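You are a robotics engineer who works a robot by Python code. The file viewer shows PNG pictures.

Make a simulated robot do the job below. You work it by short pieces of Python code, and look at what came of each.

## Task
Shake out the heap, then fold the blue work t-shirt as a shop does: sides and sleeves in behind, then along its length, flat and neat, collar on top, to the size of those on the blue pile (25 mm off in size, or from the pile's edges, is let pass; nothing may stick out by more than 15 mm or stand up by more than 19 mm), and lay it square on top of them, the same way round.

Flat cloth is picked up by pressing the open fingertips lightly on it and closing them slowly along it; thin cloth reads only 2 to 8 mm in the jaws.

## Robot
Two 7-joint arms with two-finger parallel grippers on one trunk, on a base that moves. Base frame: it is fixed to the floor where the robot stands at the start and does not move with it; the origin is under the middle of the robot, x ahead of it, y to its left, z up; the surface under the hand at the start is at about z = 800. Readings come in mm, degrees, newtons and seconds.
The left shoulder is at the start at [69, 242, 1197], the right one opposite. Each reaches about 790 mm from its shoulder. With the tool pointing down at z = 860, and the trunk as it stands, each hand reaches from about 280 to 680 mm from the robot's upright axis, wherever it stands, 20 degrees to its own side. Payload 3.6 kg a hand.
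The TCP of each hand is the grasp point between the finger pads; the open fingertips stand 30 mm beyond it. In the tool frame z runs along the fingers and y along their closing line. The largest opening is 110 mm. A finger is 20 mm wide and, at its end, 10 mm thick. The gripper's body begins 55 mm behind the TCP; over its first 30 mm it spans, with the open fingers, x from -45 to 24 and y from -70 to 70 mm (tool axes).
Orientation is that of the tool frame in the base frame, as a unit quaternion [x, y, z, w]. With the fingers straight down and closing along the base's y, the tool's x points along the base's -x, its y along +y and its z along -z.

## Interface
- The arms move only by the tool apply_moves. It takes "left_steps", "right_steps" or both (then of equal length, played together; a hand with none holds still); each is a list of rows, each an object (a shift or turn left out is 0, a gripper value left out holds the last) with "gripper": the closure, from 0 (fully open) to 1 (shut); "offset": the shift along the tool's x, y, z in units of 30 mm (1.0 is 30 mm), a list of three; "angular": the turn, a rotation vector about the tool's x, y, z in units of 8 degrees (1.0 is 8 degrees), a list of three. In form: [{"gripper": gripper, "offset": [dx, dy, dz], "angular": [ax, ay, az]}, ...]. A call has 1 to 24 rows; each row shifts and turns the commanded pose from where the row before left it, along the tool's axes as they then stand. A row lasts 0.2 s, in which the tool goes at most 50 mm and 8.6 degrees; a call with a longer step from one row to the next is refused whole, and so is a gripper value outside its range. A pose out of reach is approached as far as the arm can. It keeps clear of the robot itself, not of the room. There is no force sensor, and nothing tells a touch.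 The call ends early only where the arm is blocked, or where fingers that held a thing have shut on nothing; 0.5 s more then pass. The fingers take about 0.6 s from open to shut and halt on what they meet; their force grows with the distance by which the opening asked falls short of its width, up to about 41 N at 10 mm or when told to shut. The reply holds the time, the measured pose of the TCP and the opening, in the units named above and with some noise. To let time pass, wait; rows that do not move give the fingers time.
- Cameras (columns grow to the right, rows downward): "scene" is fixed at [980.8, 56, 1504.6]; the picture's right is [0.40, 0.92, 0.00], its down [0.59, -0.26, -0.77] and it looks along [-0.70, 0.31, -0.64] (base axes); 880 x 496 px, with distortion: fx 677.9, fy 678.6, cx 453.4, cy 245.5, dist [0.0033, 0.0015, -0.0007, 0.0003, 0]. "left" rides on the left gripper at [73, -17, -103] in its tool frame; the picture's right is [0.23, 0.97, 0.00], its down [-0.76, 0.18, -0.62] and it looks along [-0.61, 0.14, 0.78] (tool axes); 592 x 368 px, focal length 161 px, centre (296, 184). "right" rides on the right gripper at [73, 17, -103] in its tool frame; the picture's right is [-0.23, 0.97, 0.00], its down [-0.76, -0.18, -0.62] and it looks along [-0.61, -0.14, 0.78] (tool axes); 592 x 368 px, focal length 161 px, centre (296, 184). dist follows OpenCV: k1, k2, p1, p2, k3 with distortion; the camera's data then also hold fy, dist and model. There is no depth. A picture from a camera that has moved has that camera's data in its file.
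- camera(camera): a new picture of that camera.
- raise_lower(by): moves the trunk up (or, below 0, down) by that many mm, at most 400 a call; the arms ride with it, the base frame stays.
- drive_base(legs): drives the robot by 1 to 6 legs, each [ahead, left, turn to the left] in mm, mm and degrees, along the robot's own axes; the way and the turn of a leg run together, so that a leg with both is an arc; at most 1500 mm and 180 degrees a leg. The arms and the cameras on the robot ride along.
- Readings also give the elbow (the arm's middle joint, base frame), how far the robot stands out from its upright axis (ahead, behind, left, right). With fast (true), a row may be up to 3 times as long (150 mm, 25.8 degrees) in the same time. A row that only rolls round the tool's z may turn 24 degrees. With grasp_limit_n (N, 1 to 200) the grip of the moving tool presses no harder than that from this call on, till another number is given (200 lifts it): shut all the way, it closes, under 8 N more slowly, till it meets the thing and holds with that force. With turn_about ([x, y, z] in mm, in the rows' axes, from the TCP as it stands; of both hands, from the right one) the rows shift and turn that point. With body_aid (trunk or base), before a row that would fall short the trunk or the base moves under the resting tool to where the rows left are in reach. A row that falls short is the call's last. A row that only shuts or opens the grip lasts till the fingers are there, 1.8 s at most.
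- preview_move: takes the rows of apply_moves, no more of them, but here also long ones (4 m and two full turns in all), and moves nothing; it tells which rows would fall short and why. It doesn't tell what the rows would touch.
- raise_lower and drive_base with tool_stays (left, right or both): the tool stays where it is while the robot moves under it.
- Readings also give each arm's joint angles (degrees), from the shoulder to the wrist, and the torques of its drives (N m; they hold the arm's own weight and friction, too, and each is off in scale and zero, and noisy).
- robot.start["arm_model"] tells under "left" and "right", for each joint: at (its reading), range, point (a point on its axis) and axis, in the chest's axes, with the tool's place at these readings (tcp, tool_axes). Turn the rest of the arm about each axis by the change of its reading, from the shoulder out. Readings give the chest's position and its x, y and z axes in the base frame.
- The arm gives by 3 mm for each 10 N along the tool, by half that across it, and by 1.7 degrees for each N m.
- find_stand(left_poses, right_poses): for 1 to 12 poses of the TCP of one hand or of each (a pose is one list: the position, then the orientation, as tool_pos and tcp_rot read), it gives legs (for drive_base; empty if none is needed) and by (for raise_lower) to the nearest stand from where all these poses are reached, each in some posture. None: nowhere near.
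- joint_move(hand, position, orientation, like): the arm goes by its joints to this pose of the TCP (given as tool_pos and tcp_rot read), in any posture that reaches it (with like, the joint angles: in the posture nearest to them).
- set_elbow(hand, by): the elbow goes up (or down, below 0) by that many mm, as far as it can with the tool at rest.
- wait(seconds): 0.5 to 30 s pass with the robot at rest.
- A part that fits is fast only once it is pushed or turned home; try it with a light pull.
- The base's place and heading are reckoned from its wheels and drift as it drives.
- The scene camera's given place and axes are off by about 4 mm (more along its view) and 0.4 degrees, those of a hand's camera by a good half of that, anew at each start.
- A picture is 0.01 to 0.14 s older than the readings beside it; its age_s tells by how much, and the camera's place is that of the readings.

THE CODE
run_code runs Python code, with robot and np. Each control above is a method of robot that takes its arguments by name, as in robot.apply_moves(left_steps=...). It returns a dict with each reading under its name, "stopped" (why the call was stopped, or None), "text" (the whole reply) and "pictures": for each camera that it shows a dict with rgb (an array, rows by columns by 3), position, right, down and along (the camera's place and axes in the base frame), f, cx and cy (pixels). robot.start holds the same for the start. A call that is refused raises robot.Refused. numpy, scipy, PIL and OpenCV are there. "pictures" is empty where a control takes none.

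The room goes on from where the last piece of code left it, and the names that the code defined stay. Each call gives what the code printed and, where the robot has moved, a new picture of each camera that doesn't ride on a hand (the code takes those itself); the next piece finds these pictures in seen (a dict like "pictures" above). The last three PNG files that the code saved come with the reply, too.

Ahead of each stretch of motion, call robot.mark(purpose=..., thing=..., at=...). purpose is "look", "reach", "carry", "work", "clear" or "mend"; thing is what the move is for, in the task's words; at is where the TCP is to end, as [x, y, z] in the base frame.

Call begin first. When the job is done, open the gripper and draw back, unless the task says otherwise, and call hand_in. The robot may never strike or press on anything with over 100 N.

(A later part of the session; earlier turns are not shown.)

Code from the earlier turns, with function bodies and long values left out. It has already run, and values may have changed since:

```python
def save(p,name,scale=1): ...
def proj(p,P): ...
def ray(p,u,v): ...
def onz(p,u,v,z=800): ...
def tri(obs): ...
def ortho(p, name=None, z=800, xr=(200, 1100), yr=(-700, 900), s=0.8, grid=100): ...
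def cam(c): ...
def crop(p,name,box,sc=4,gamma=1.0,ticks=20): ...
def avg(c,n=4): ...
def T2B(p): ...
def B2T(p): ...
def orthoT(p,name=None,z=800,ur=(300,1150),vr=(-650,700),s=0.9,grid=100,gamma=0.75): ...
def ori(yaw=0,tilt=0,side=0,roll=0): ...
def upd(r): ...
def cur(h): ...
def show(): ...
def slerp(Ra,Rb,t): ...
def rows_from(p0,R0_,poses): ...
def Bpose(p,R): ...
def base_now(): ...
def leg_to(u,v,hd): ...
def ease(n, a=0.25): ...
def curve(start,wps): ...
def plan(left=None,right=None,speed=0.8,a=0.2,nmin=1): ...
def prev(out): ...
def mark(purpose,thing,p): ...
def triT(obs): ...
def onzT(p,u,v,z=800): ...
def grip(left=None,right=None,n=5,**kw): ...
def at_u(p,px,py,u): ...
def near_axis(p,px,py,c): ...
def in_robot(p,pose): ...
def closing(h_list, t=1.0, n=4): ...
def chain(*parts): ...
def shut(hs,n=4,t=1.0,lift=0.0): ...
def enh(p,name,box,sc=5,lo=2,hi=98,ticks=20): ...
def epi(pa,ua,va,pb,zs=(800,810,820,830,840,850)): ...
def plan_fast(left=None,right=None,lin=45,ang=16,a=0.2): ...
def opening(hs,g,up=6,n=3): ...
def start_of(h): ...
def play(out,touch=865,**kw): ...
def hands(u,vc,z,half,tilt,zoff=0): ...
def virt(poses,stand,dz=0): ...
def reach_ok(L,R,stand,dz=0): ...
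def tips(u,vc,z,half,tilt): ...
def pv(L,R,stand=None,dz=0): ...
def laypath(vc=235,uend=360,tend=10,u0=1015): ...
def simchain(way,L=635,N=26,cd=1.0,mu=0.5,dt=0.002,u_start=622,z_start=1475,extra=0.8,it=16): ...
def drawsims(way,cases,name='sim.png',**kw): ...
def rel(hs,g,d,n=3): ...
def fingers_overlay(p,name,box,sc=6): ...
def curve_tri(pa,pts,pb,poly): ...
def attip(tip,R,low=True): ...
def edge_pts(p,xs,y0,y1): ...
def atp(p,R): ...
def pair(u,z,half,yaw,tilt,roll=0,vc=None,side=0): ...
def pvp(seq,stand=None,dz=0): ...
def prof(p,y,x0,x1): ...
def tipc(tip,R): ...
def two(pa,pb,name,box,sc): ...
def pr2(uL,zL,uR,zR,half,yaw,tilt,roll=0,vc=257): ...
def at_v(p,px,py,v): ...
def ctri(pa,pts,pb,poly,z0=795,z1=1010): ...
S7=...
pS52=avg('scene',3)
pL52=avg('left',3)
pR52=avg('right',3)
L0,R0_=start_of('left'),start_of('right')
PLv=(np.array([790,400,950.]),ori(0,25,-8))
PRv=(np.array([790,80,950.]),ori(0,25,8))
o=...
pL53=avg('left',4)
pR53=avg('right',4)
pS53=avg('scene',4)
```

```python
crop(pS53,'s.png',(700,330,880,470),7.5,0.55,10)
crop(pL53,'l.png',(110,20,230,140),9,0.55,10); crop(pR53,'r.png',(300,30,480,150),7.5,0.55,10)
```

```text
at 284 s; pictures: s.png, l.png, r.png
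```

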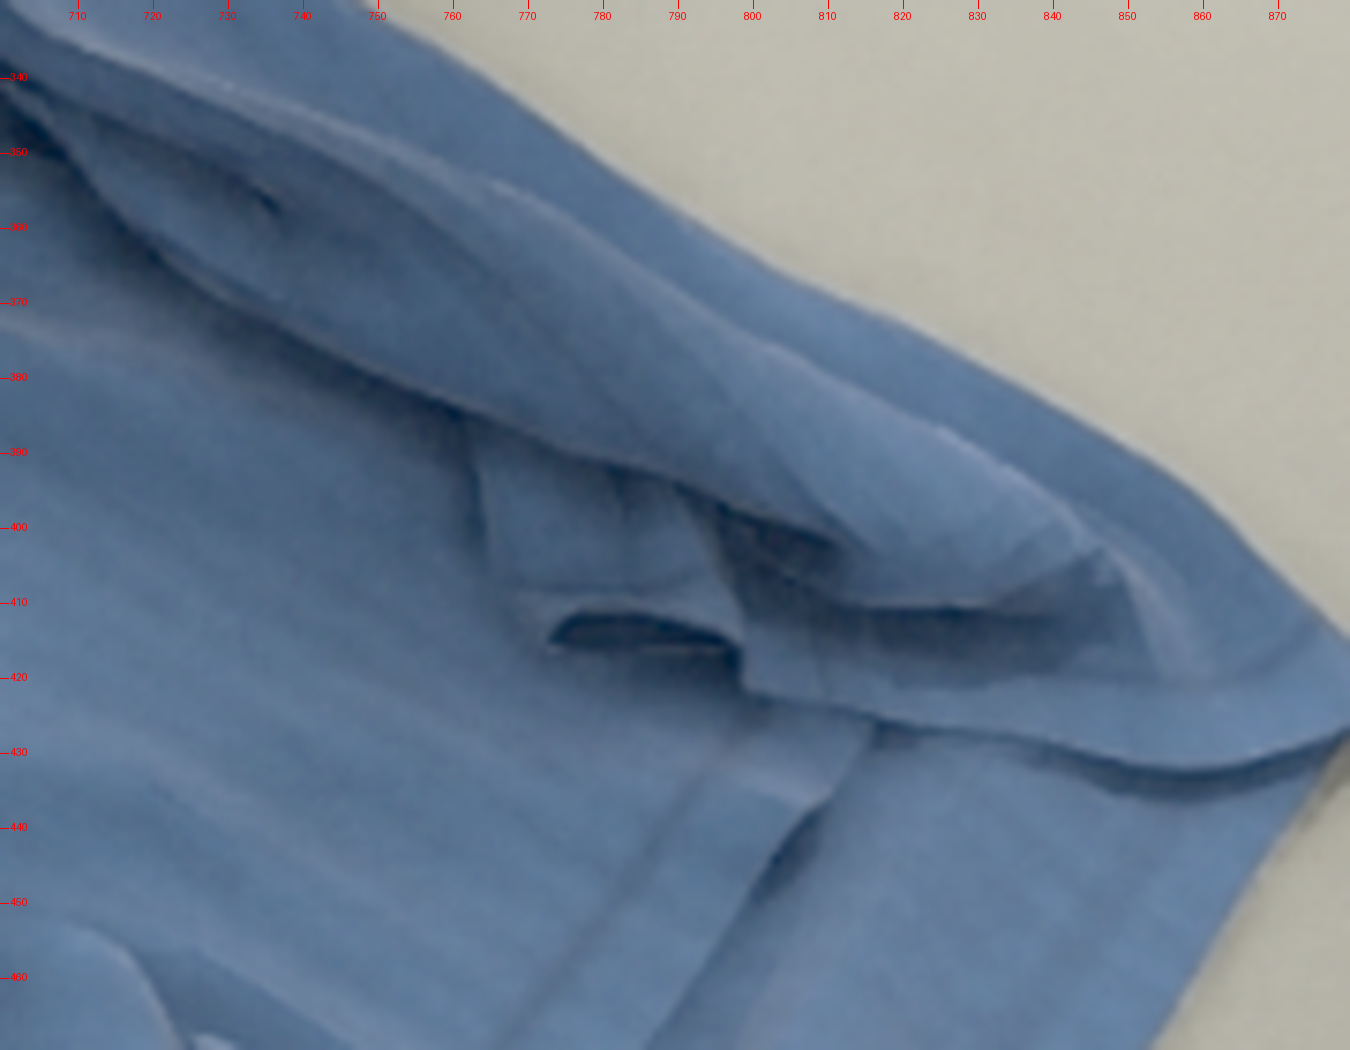

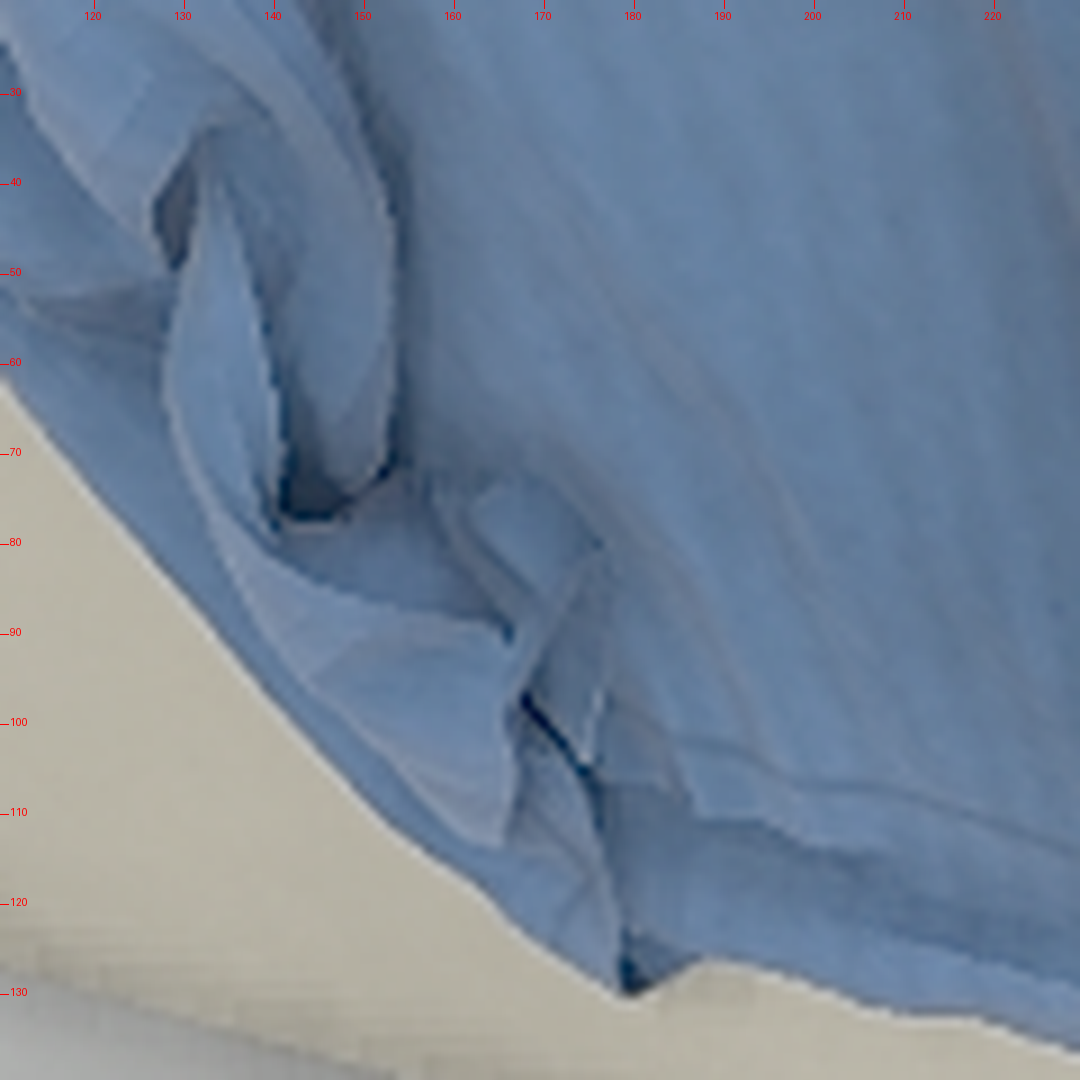

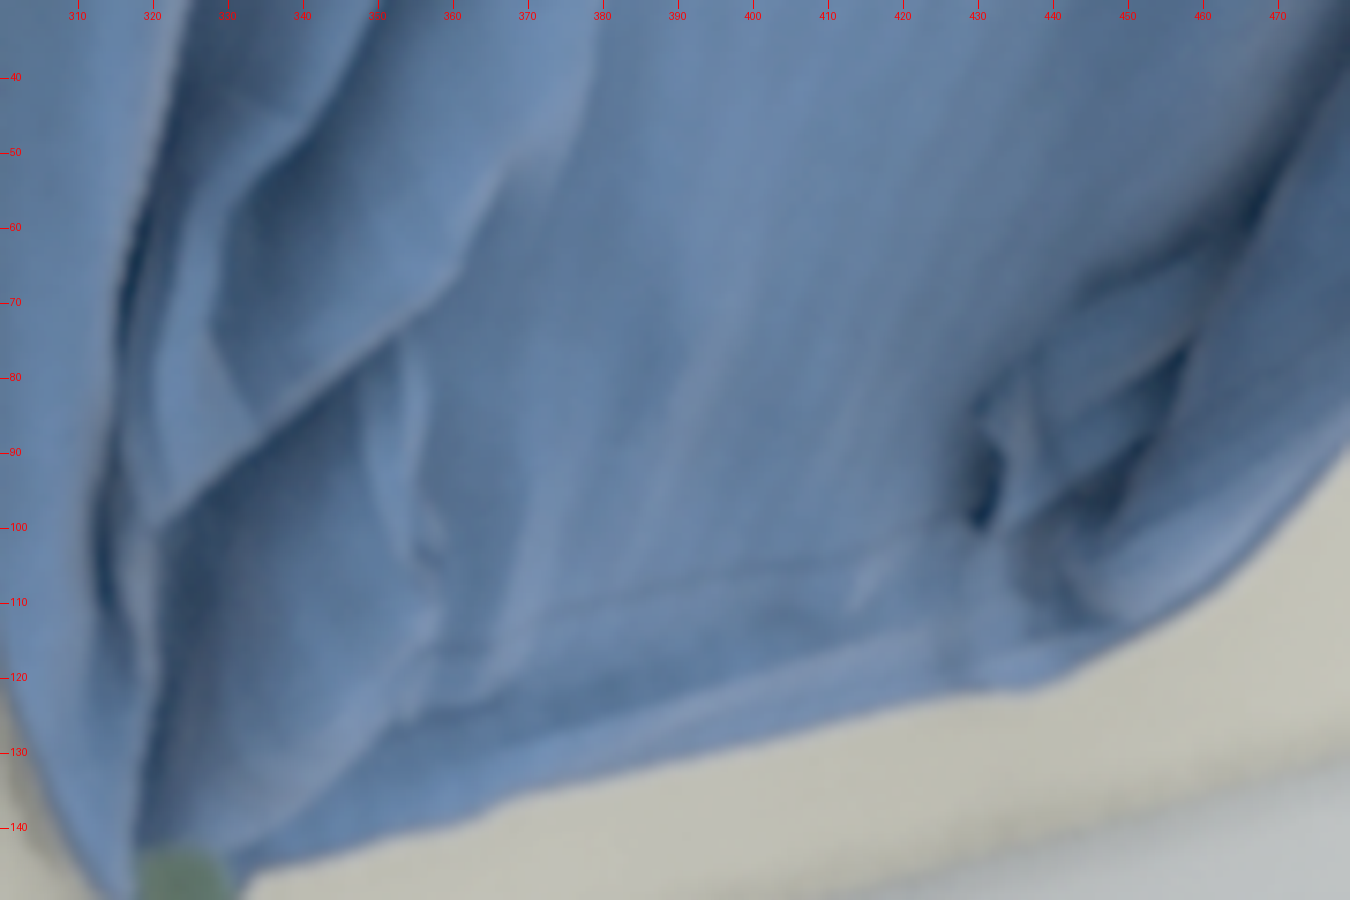

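```python
print('L seam',onzT(pS53,809,420,812),onzT(pS53,799,421,812),'loop',triT([(pS53,773,416),(pR53,430,85)]),triT([(pS53,797,416),(pR53,431,100)]))
print('R',triT([(pL53,165.5,113),(pR53,321,137)]),triT([(pL53,177,80),(pR53,355,80)]),triT([(pL53,175,104),(pR53,358,108)]))
for x,y in((165,113),(166,90),(177,80),(168,97),(175,105),(180,130),(187,110)): print((x,y),onzT(pL53,x,y,812),onzT(pL53,x,y,825))
crop(pL53,'l.png',(225,70,315,165),11,0.55,10)
orthoT(pR53,'r.png',z=818,ur=(740,990),vr=(80,330),s=4.4,grid=50,gamma=0.55)
orthoT(pL53,'s.png',z=815,ur=(740,990),vr=(80,330),s=4.4,grid=50,gamma=0.55)
```

```text
L seam [900.9 323.1 812. ] [892.7 313.4 812. ] loop (array([865.2, 309.5, 808.1]), array([5.2, 5.2])) (array([887.4, 319.1, 818. ]), array([4.3, 4.3]))
R (array([918.2, 139.5, 812. ]), array([5.1, 5.1])) (array([839.5, 195.1, 804. ]), array([11., 11.])) (array([865. , 194.3, 828.8]), array([8.9, 8.9]))
(165, 113) [926.6 133.5 812. ] [910.6 150.6 825. ]
(166, 90) [871.3 167.2 812. ] [858.9 182.1 825. ]
(177, 80) [847.1 197.4 812. ] [836.3 210.3 825. ]
(168, 97) [884.7 162.8 812. ] [871.5 178.  825. ]
(175, 105) [898.5 167.4 812. ] [884.4 182.3 825. ]
(180, 130) [967.  142.1 812. ] [948.4 158.7 825. ]
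(187, 110) [902.5 186.8 812. ] [888.1 200.4 825. ]
at 284 s; pictures: l.png, r.png, s.png
```

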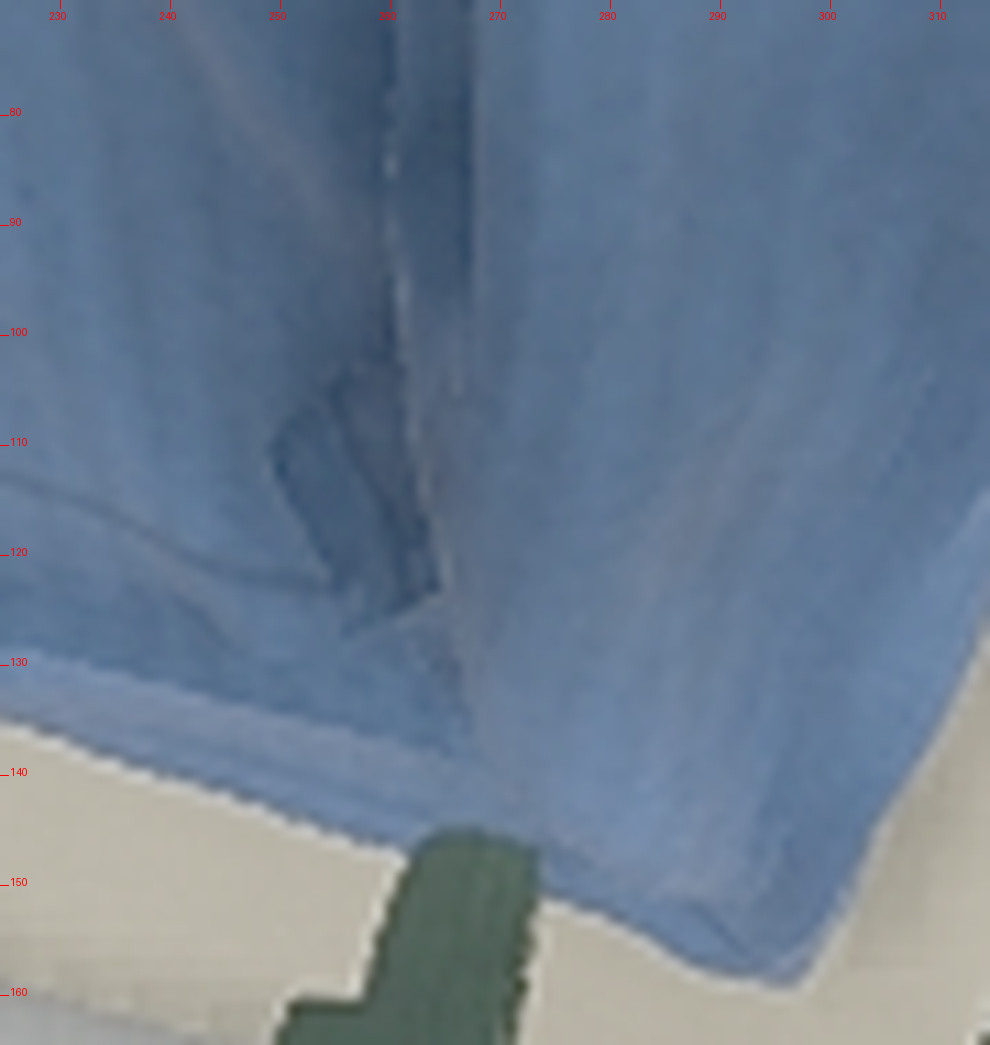

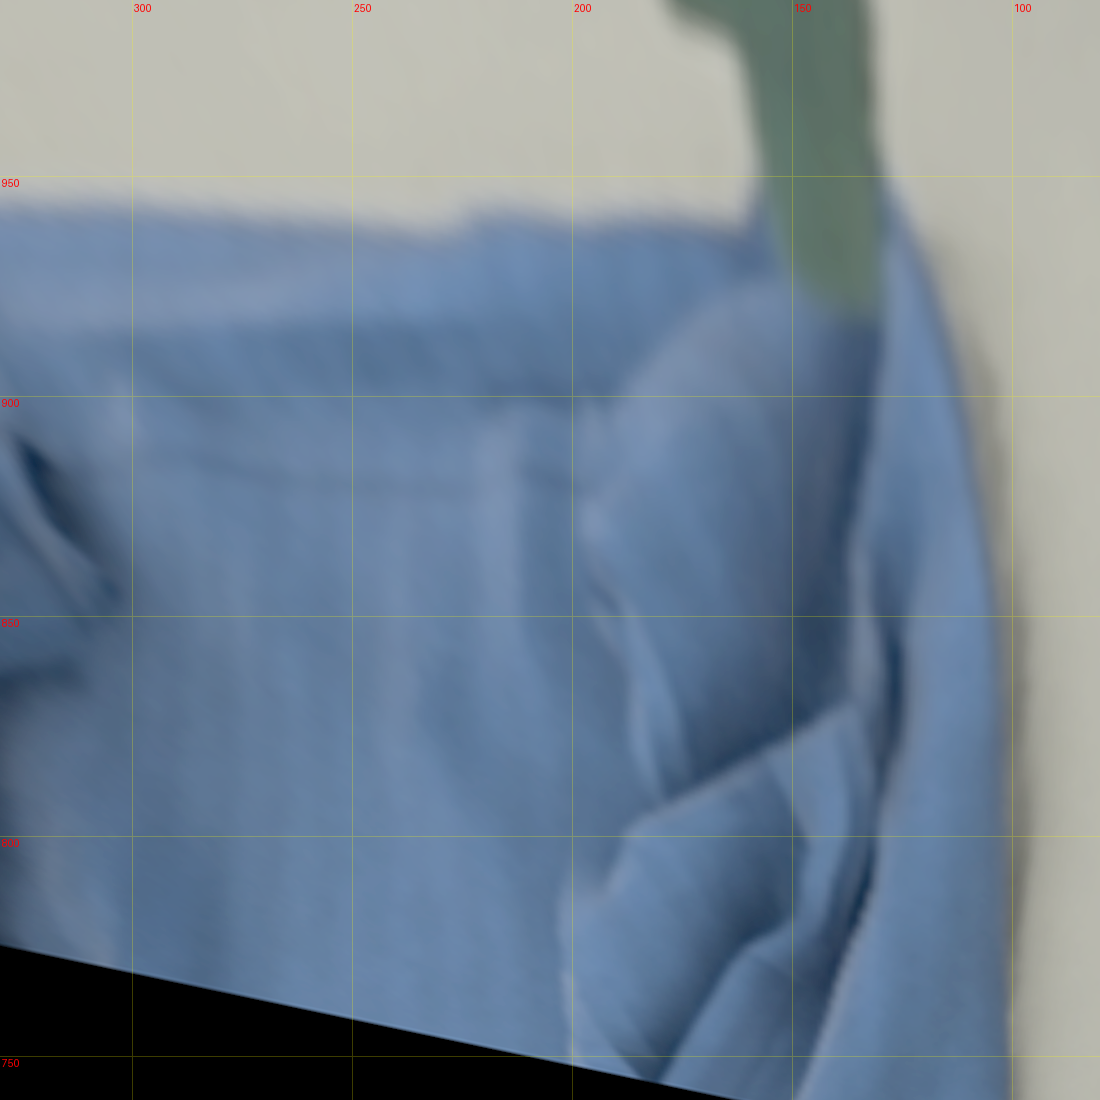

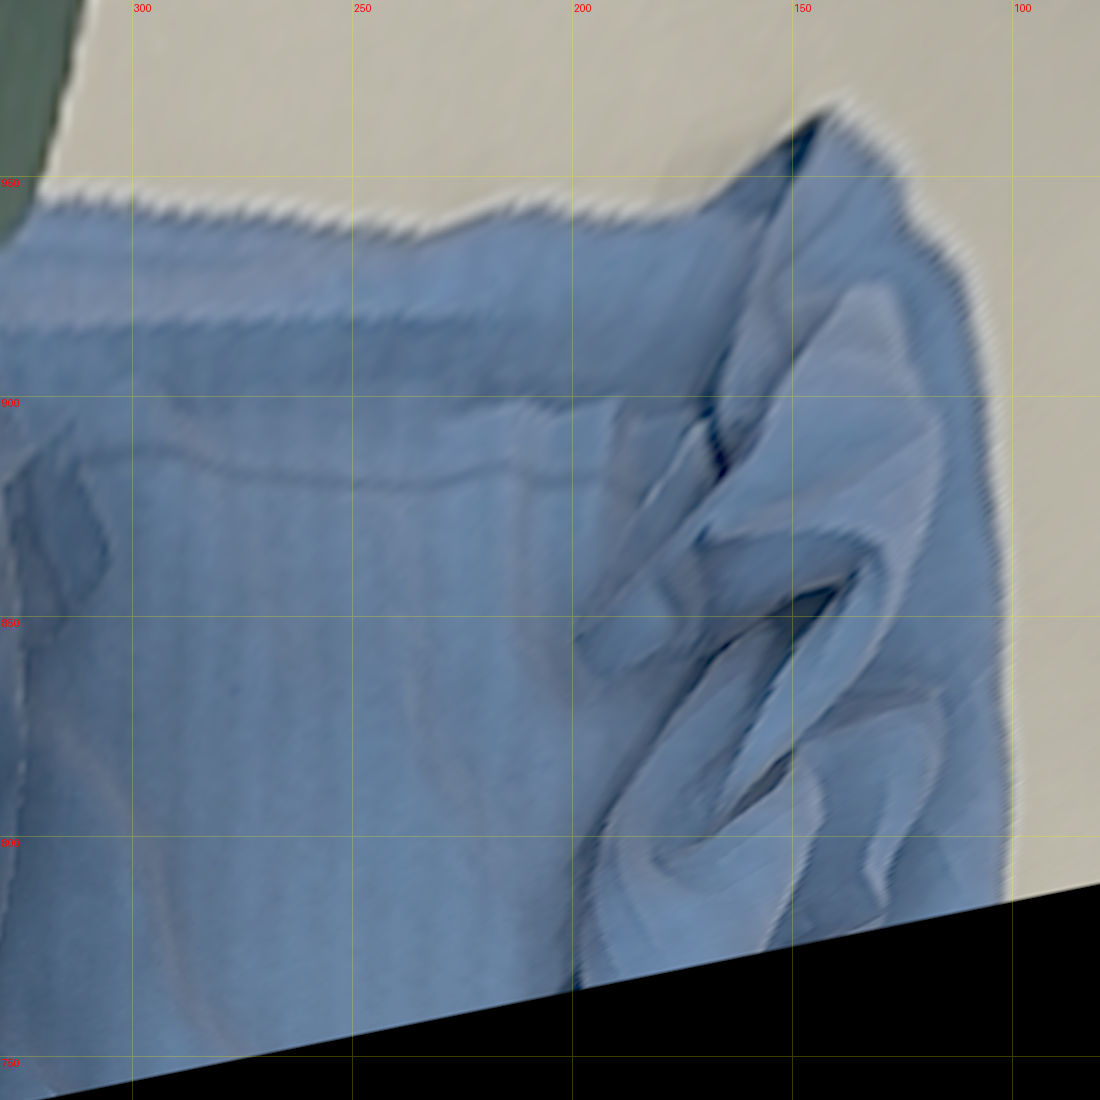

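```python
PLa=tipc((885,326,856),ori(-18,26,-10)); PRa=tipc((878,168,862),ori(18,26,10))
o=plan(left=[(PLa[0],PLa[1],0.72)],right=[(PRa[0],PRa[1],0.68)],speed=0.7)
print(len(o['left']),prev(o))
mark('mend','hem corners of the t-shirt',PLa[0])
play(o)
pL54=avg('left',4); pR54=avg('right',4); pS54=avg('scene',4); show()
crop(pL54,'l.png',(90,30,370,200),5,0.55,20); crop(pR54,'r.png',(220,30,500,200),5,0.55,20)
```

```text
4 every row is in reach
left [874.5 334.4 882.6] z [ 0.35 -0.3  -0.89] y [ 0.38  0.91 -0.15] gap 32.2 q [ 78.  12. -60.  55.  82. -81.  38.] elb [ 559.  539. 1036.]
right [867.  159.8 888.8] z [ 0.36  0.3  -0.89] y [-0.38  0.91  0.15] gap 35.3 q [ 77.  17. -60.  62.  84. -83.  40.] elb [ 555.  -51. 1034.]
base [182.1 257.4] 0.2 chest [ 249.  258. 1147.] trunk [-261.0, 502.0] t 284.8 stopped None
at 285 s; pictures: scene, l.png, r.png
```

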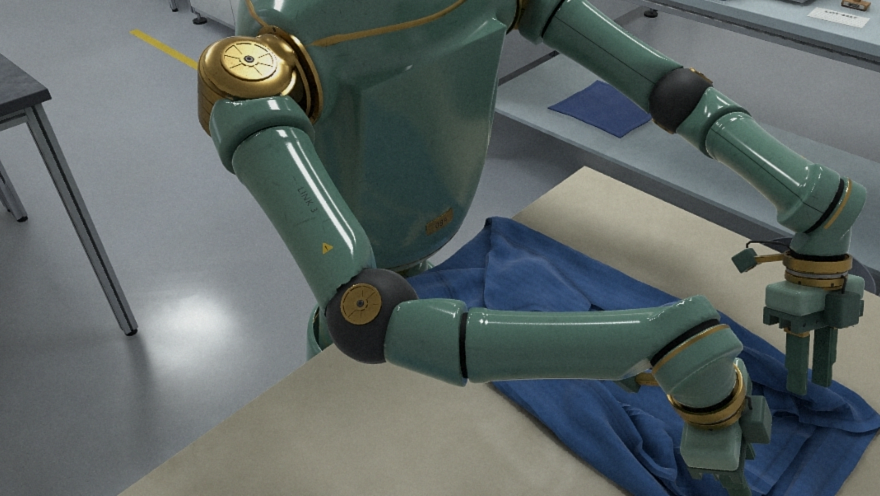

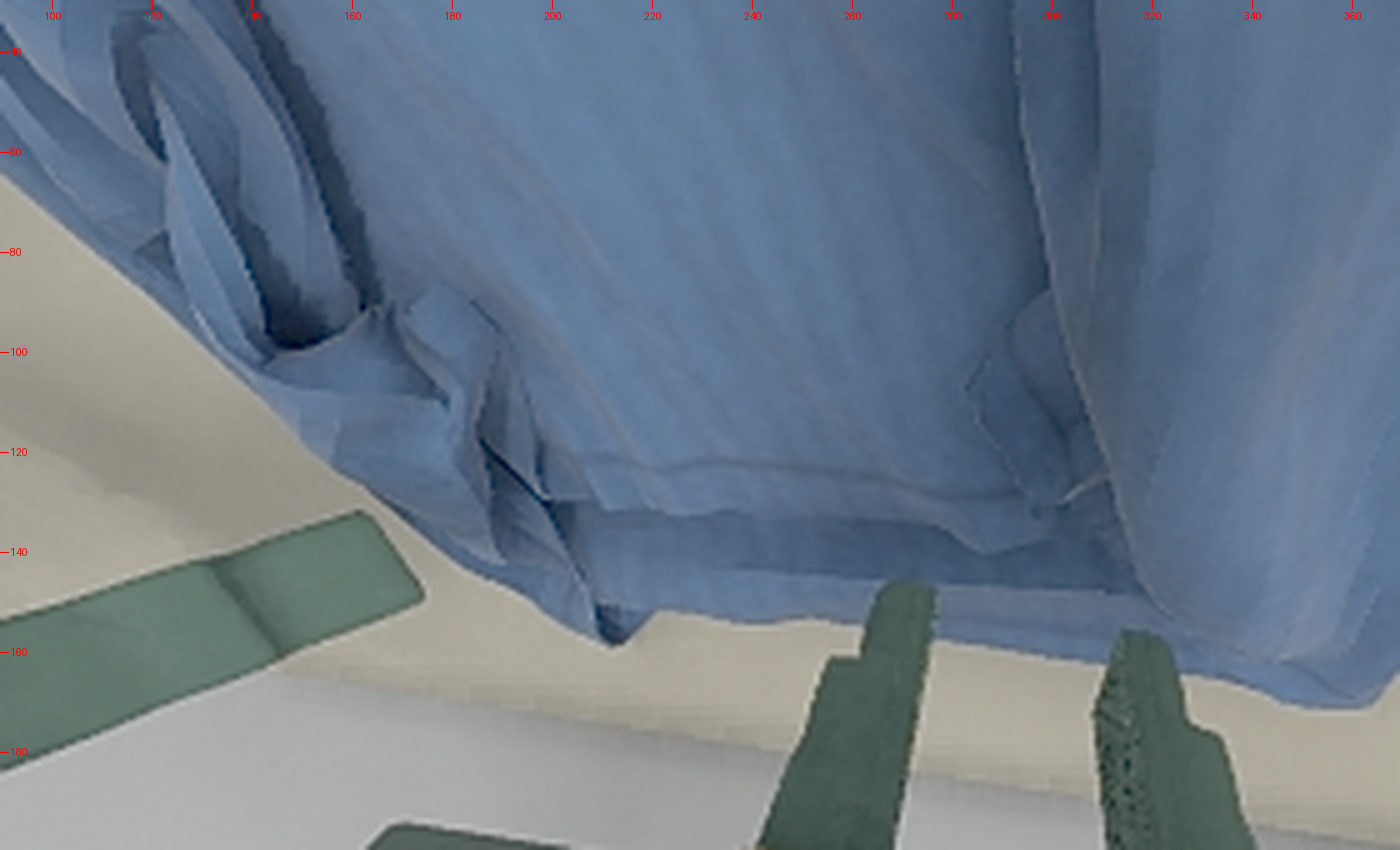

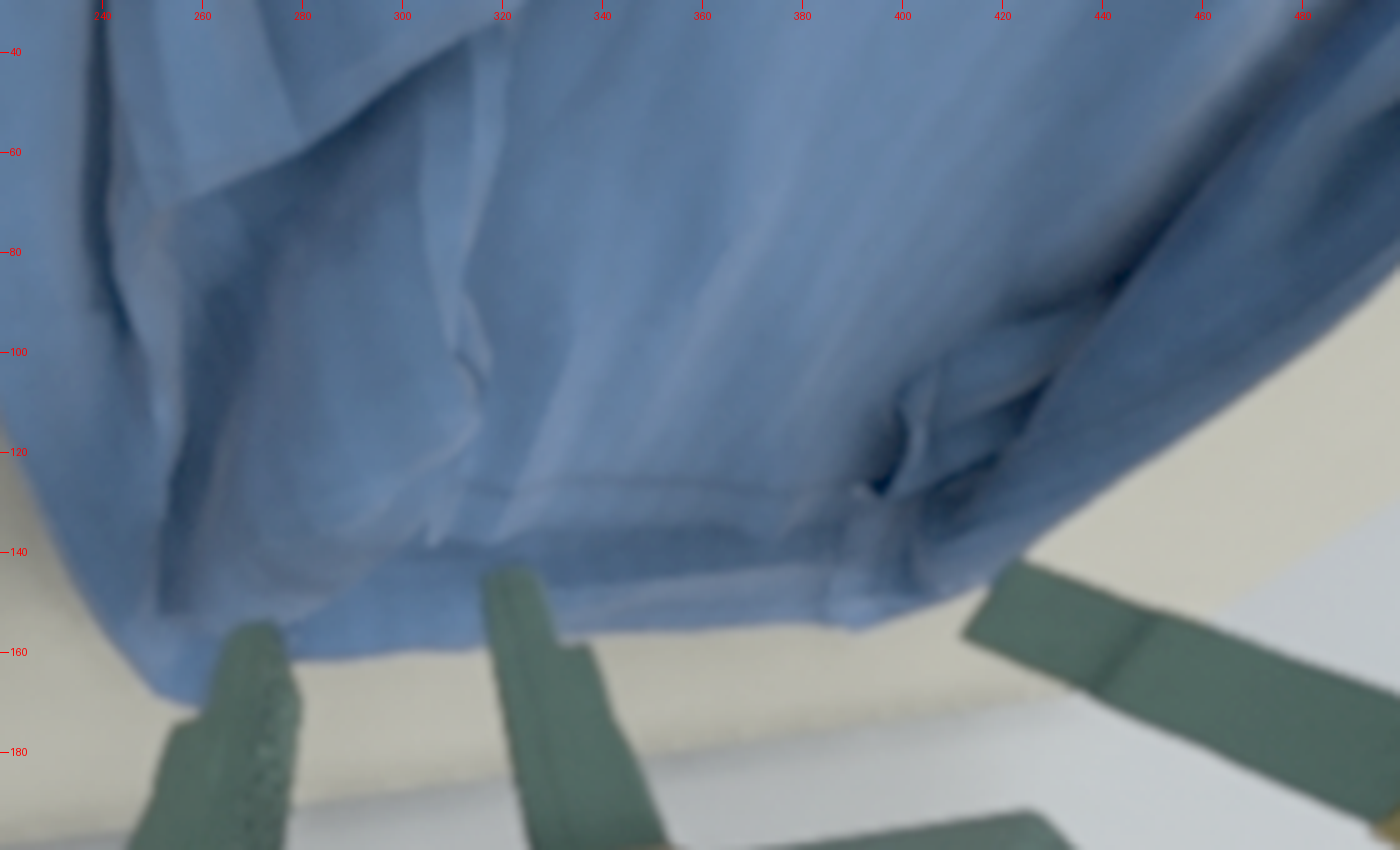

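```python
pL54=avg('left',8); pR54=avg('right',6)
def zoom(p,name,box,sc,ticks=10):
    a=p['rgb'].astype(float)[...,2]*0.5+p['rgb'].astype(float)[...,1]*0.5
    sub=a[box[1]:box[3],box[0]:box[2]]; lo,hi=np.percentile(sub,1),np.percentile(sub,85)*1.12
    g=np.clip((a-lo)/(hi-lo),0,1)*255; crop(np.repeat(g[...,None],3,2).astype(np.uint8),name,box,sc,1.0,ticks)
zoom(pL54,'l.png',(135,75,225,165),12); zoom(pR54,'r.png',(235,30,335,170),8); zoom(pS53,'s.png',(750,375,860,445),12)
```

```text
at 285 s; pictures: l.png, r.png, s.png
```

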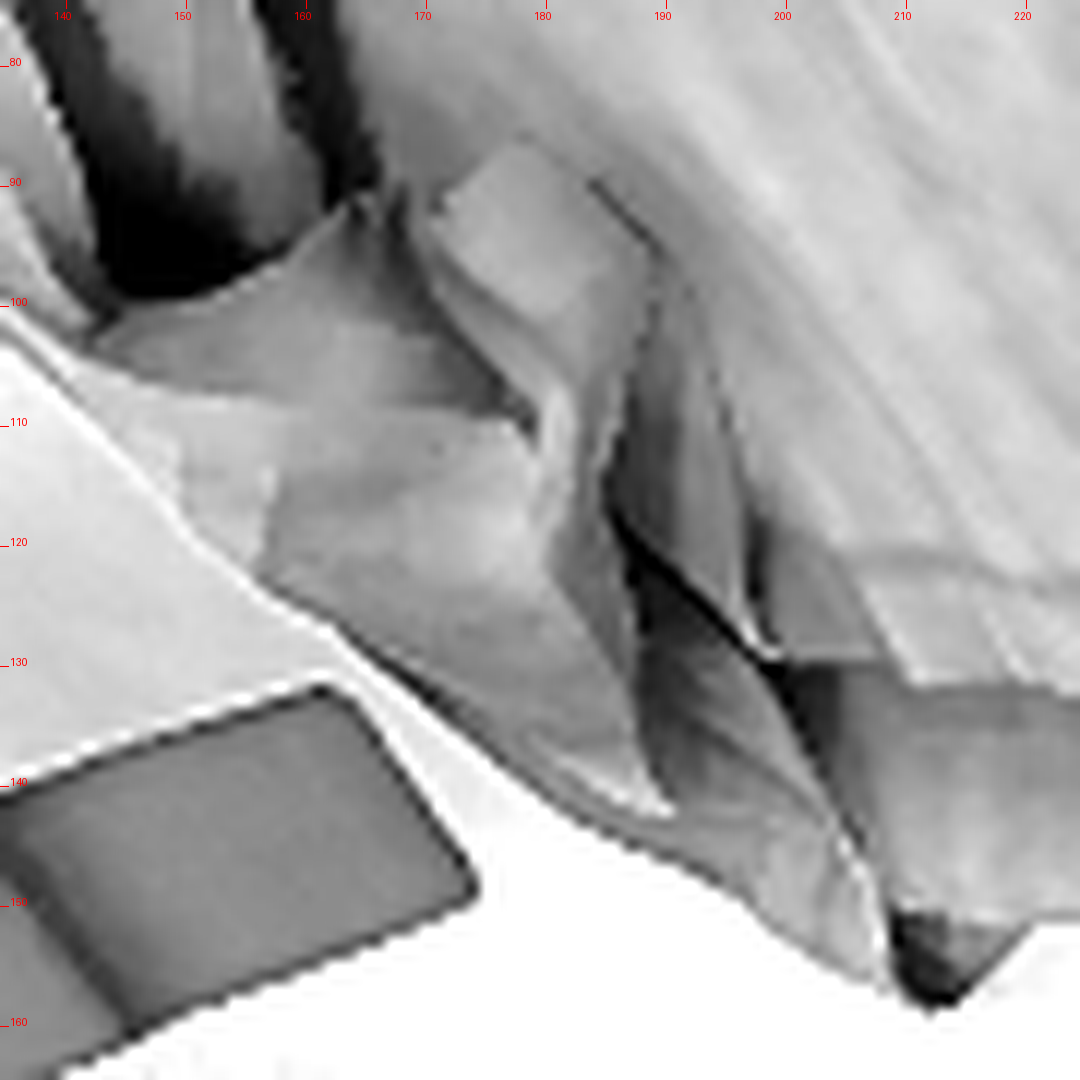

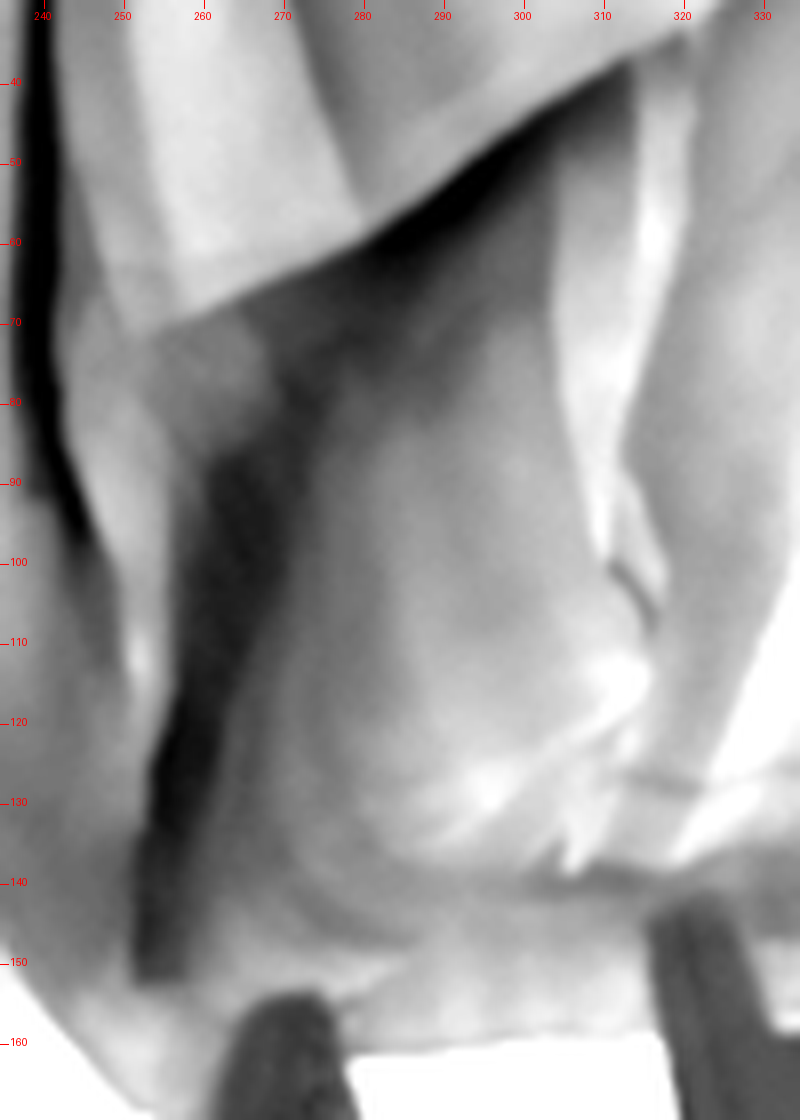

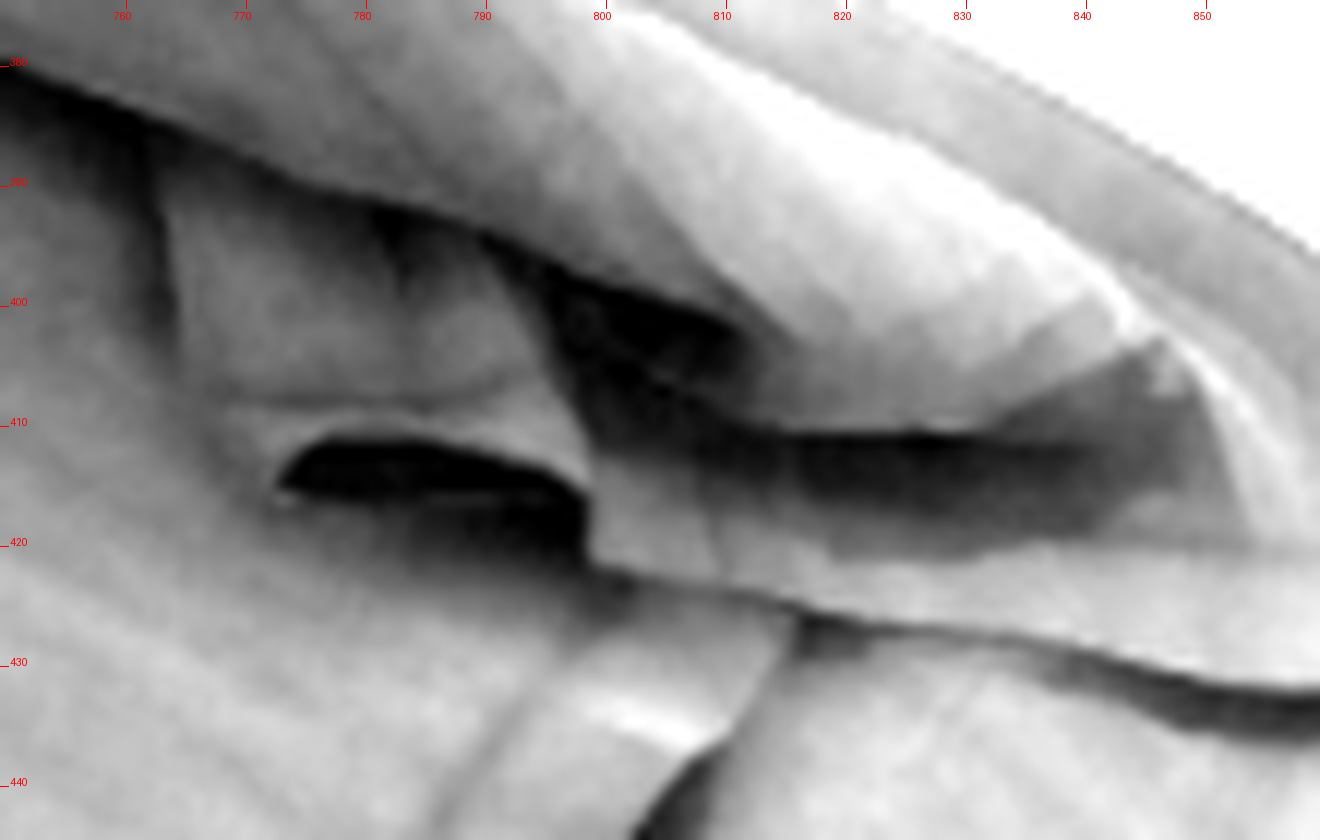

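```python
print('R seam',triT([(pL54,185,117),(pL53,167.5,97)]),triT([(pL54,185,117),(pR54,314,112)]),triT([(pL54,181,112),(pR54,311,100)]))
print('R loop tip',triT([(pL54,189.5,96),(pL53,177,80)]),'R ridge',triT([(pL54,180.5,107),(pR54,309,90)]),'fold peak',triT([(pL54,190.5,142),(pL53,165.5,113)]),'f2',triT([(pL54,178,110),(pL53,166,89.5)]))
print('R back hem',triT([(pL54,199,129.5),(pR54,305.5,138.5)]),triT([(pL54,210.5,132),(pR54,319,138)]))
print('L seam',triT([(pS53,798.5,415.5),(pL54,302,130)]),triT([(pS53,798.5,415.5),(pR54,397,128)]),triT([(pL54,302,130),(pR54,397,128)]))
print('L loop',triT([(pS53,772.5,415),(pL54,283,107)]),triT([(pL54,283,107),(pR54,399,109)]))
print('L corner2',triT([(pS53,798.5,421.5),(pR54,391,127)]))
orthoT(pL54,'l.png',z=815,ur=(790,980),vr=(110,400),s=4.6,grid=50,gamma=0.55); orthoT(pR54,'r.png',z=818,ur=(790,980),vr=(110,400),s=4.6,grid=50,gamma=0.55)
```

```text
R seam (array([872.4, 175.9, 822.1]), array([1.7, 1.7])) (array([860.2, 191.7, 828.3]), array([3.9, 3.9])) (array([853.7, 188. , 824.3]), array([6.4, 6.4]))
R loop tip (array([854. , 189.4, 805.1]), array([1., 1.])) R ridge (array([849.4, 186.4, 819. ]), array([8., 8.])) fold peak (array([910.1, 152.2, 825.7]), array([0.5, 0.5])) f2 (array([858.3, 182.4, 825. ]), array([0.3, 0.3]))
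R back hem (array([886.8, 189.6, 827.7]), array([2.2, 2.2])) (array([888.3, 206.4, 828. ]), array([1.3, 1.3]))
L seam (array([889.5, 319.9, 813.7]), array([0.5, 0.5])) (array([887.4, 320. , 819.1]), array([4.6, 4.6])) (array([884.5, 322.7, 821.5]), array([1.2, 1.2]))
L loop (array([865.4, 302.7, 809.2]), array([0.1, 0.1])) (array([860.3, 306.5, 817. ]), array([0.2, 0.2]))
L corner2 (array([890.9, 317. , 813. ]), array([4.4, 4.4]))
at 285 s; pictures: l.png, r.png
```

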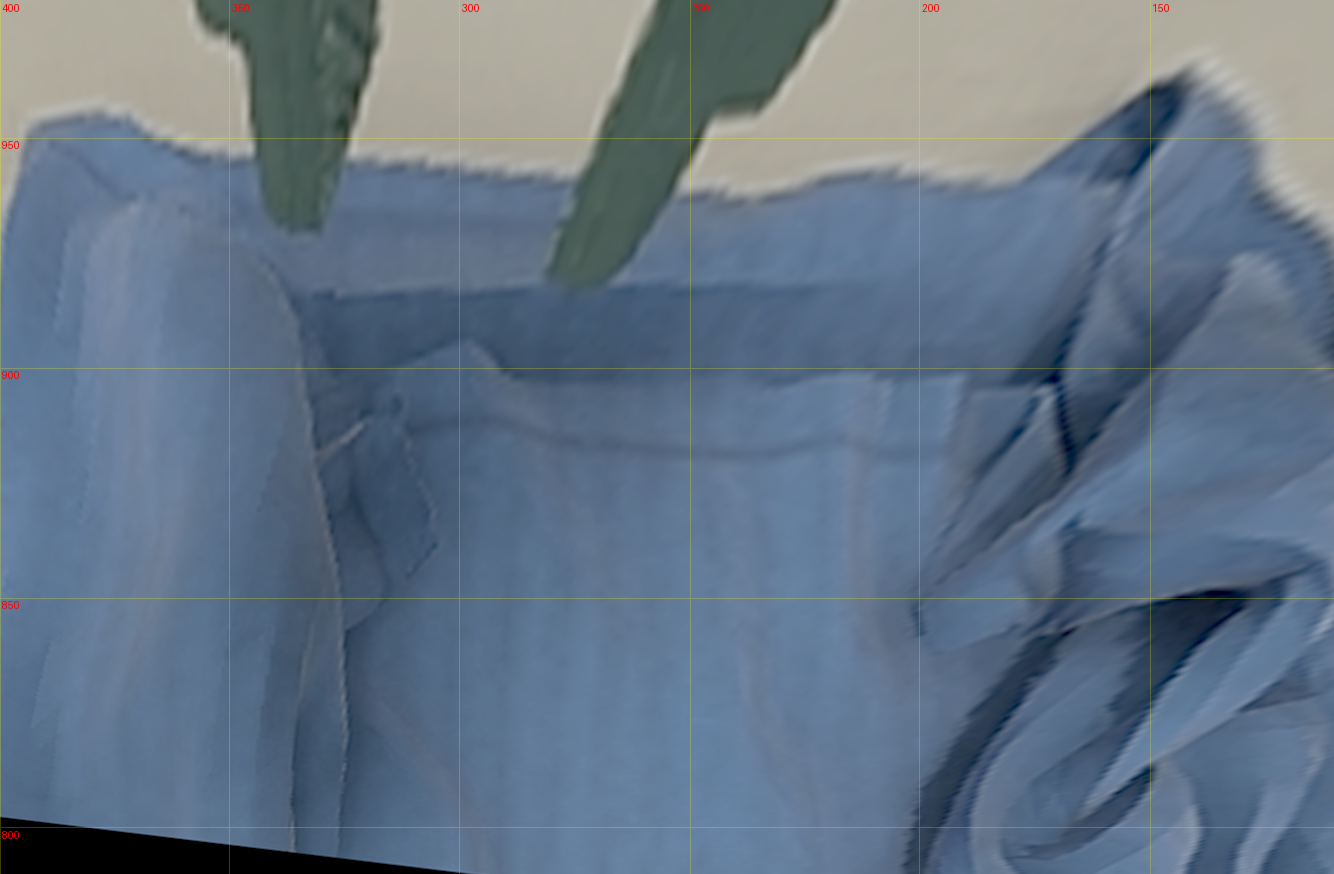

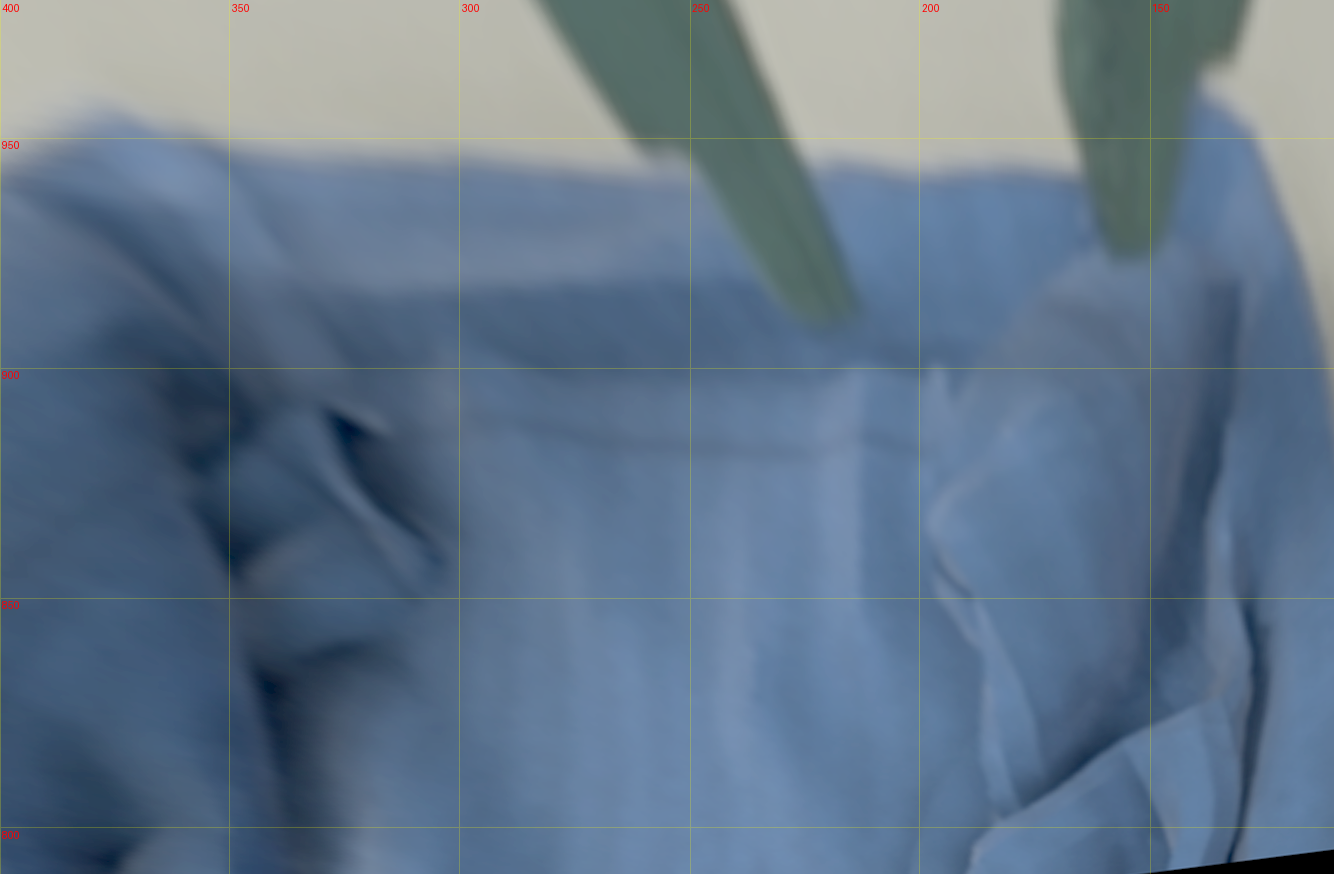

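```python
print('R own',triT([(pR53,358,110),(pR54,315,114)]),triT([(pR53,353,104),(pR54,310,100)]),triT([(pR53,353,125.5),(pR54,305.5,138.5)]),triT([(pR53,321,100),(pR54,252,72)]))
print('L own',triT([(pL53,256,127),(pL54,302,130.5)]),triT([(pL53,249.5,110),(pL54,283,107)]))
zoom(pL54,'l.png',(265,80,335,160),13); zoom(pR53,'r.png',(310,60,380,140),13)
```

```text
R own (array([859.4, 193. , 825.8]), array([0.4, 0.4])) (array([842.1, 181.2, 830.2]), array([0.8, 0.8])) (array([935.7, 214.1, 783.5]), array([0.4, 0.4])) (array([824.3, 135.2, 826.8]), array([0.3, 0.3]))
L own (array([859.4, 330. , 846.9]), array([2.6, 2.6])) (array([861.2, 305.8, 815.1]), array([0.1, 0.1]))
at 285 s; pictures: l.png, r.png
```

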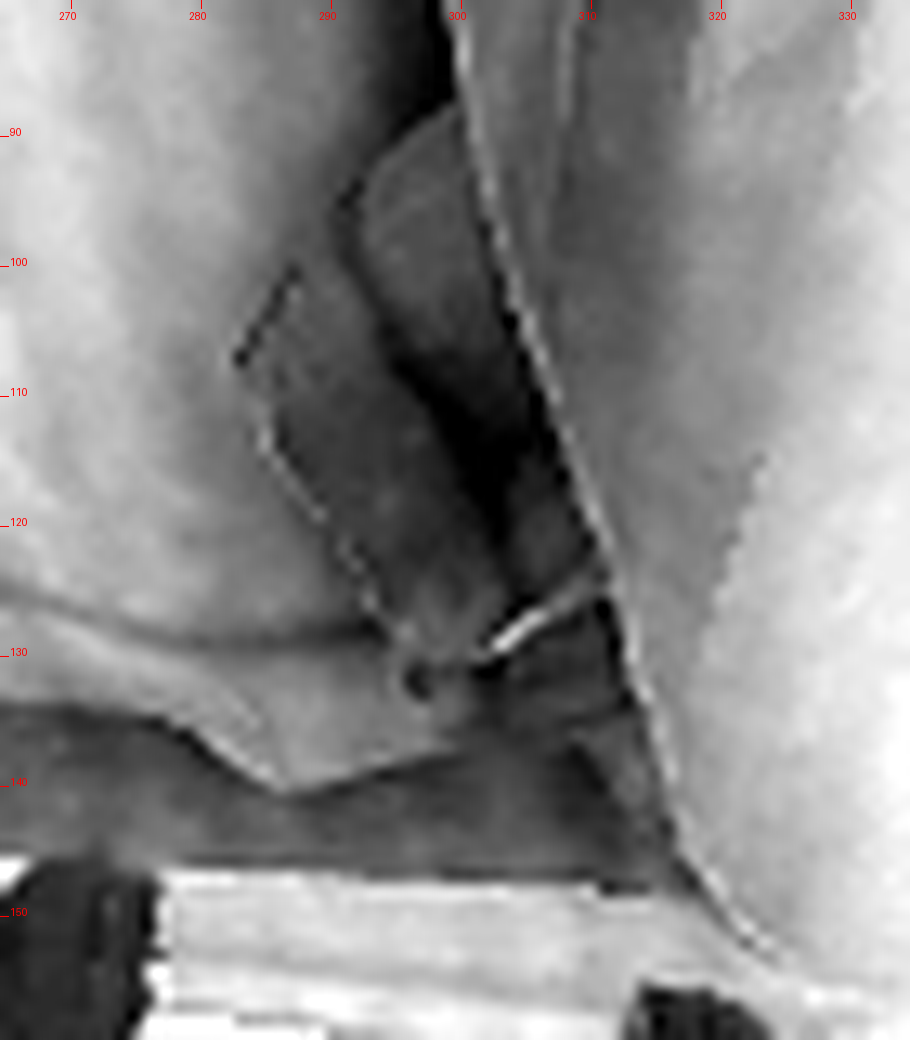

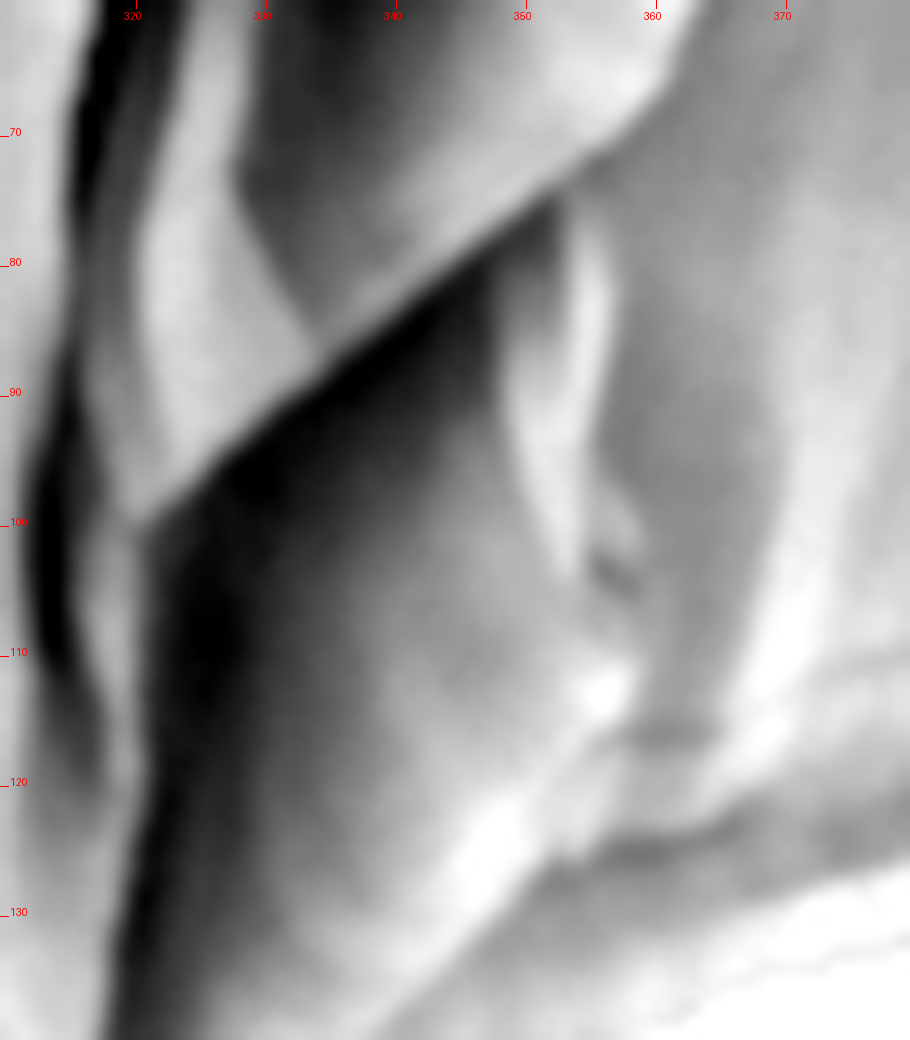

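```python
PLb=attip((889,320,806.5),ori(-28,26,-6)); PRb=attip((868,186,816),ori(18,26,8))
o=plan(left=[(PLb[0]+[-4,2,22],PLb[1],0.73),(PLb[0],PLb[1],0.73)],right=[(PRb[0]+[-3,-3,22],PRb[1],0.68),(PRb[0],PRb[1],0.68)],speed=0.4)
print(len(o['left']),prev(o))
mark('mend','hem corners of the t-shirt',PLb[0])
play(o)
pL55=avg('left',4); pR55=avg('right',4); show()
crop(pL55,'l.png',(130,60,370,210),5.8,0.55,20); crop(pR55,'r.png',(220,60,460,210),5.8,0.55,20)
```

```text
4 every row is in reach
left [878.8 329.1 838.8] z [ 0.34 -0.3  -0.89] y [ 0.51  0.86 -0.09] gap 29.4 q [ 76.   8. -60.  46.  80. -75.  22.] elb [ 556.  517. 1025.]
right [857.2 178.2 848.1] z [ 0.37  0.27 -0.89] y [-0.36  0.92  0.13] gap 35.3 q [ 73.  15. -62.  62.  78. -79.  43.] elb [ 549.  -39. 1014.]
base [182.2 257.4] 0.2 chest [ 249.  258. 1147.] trunk [-261.0, 502.0] t 286.1 stopped None
at 286 s; pictures: scene, l.png, r.png
```

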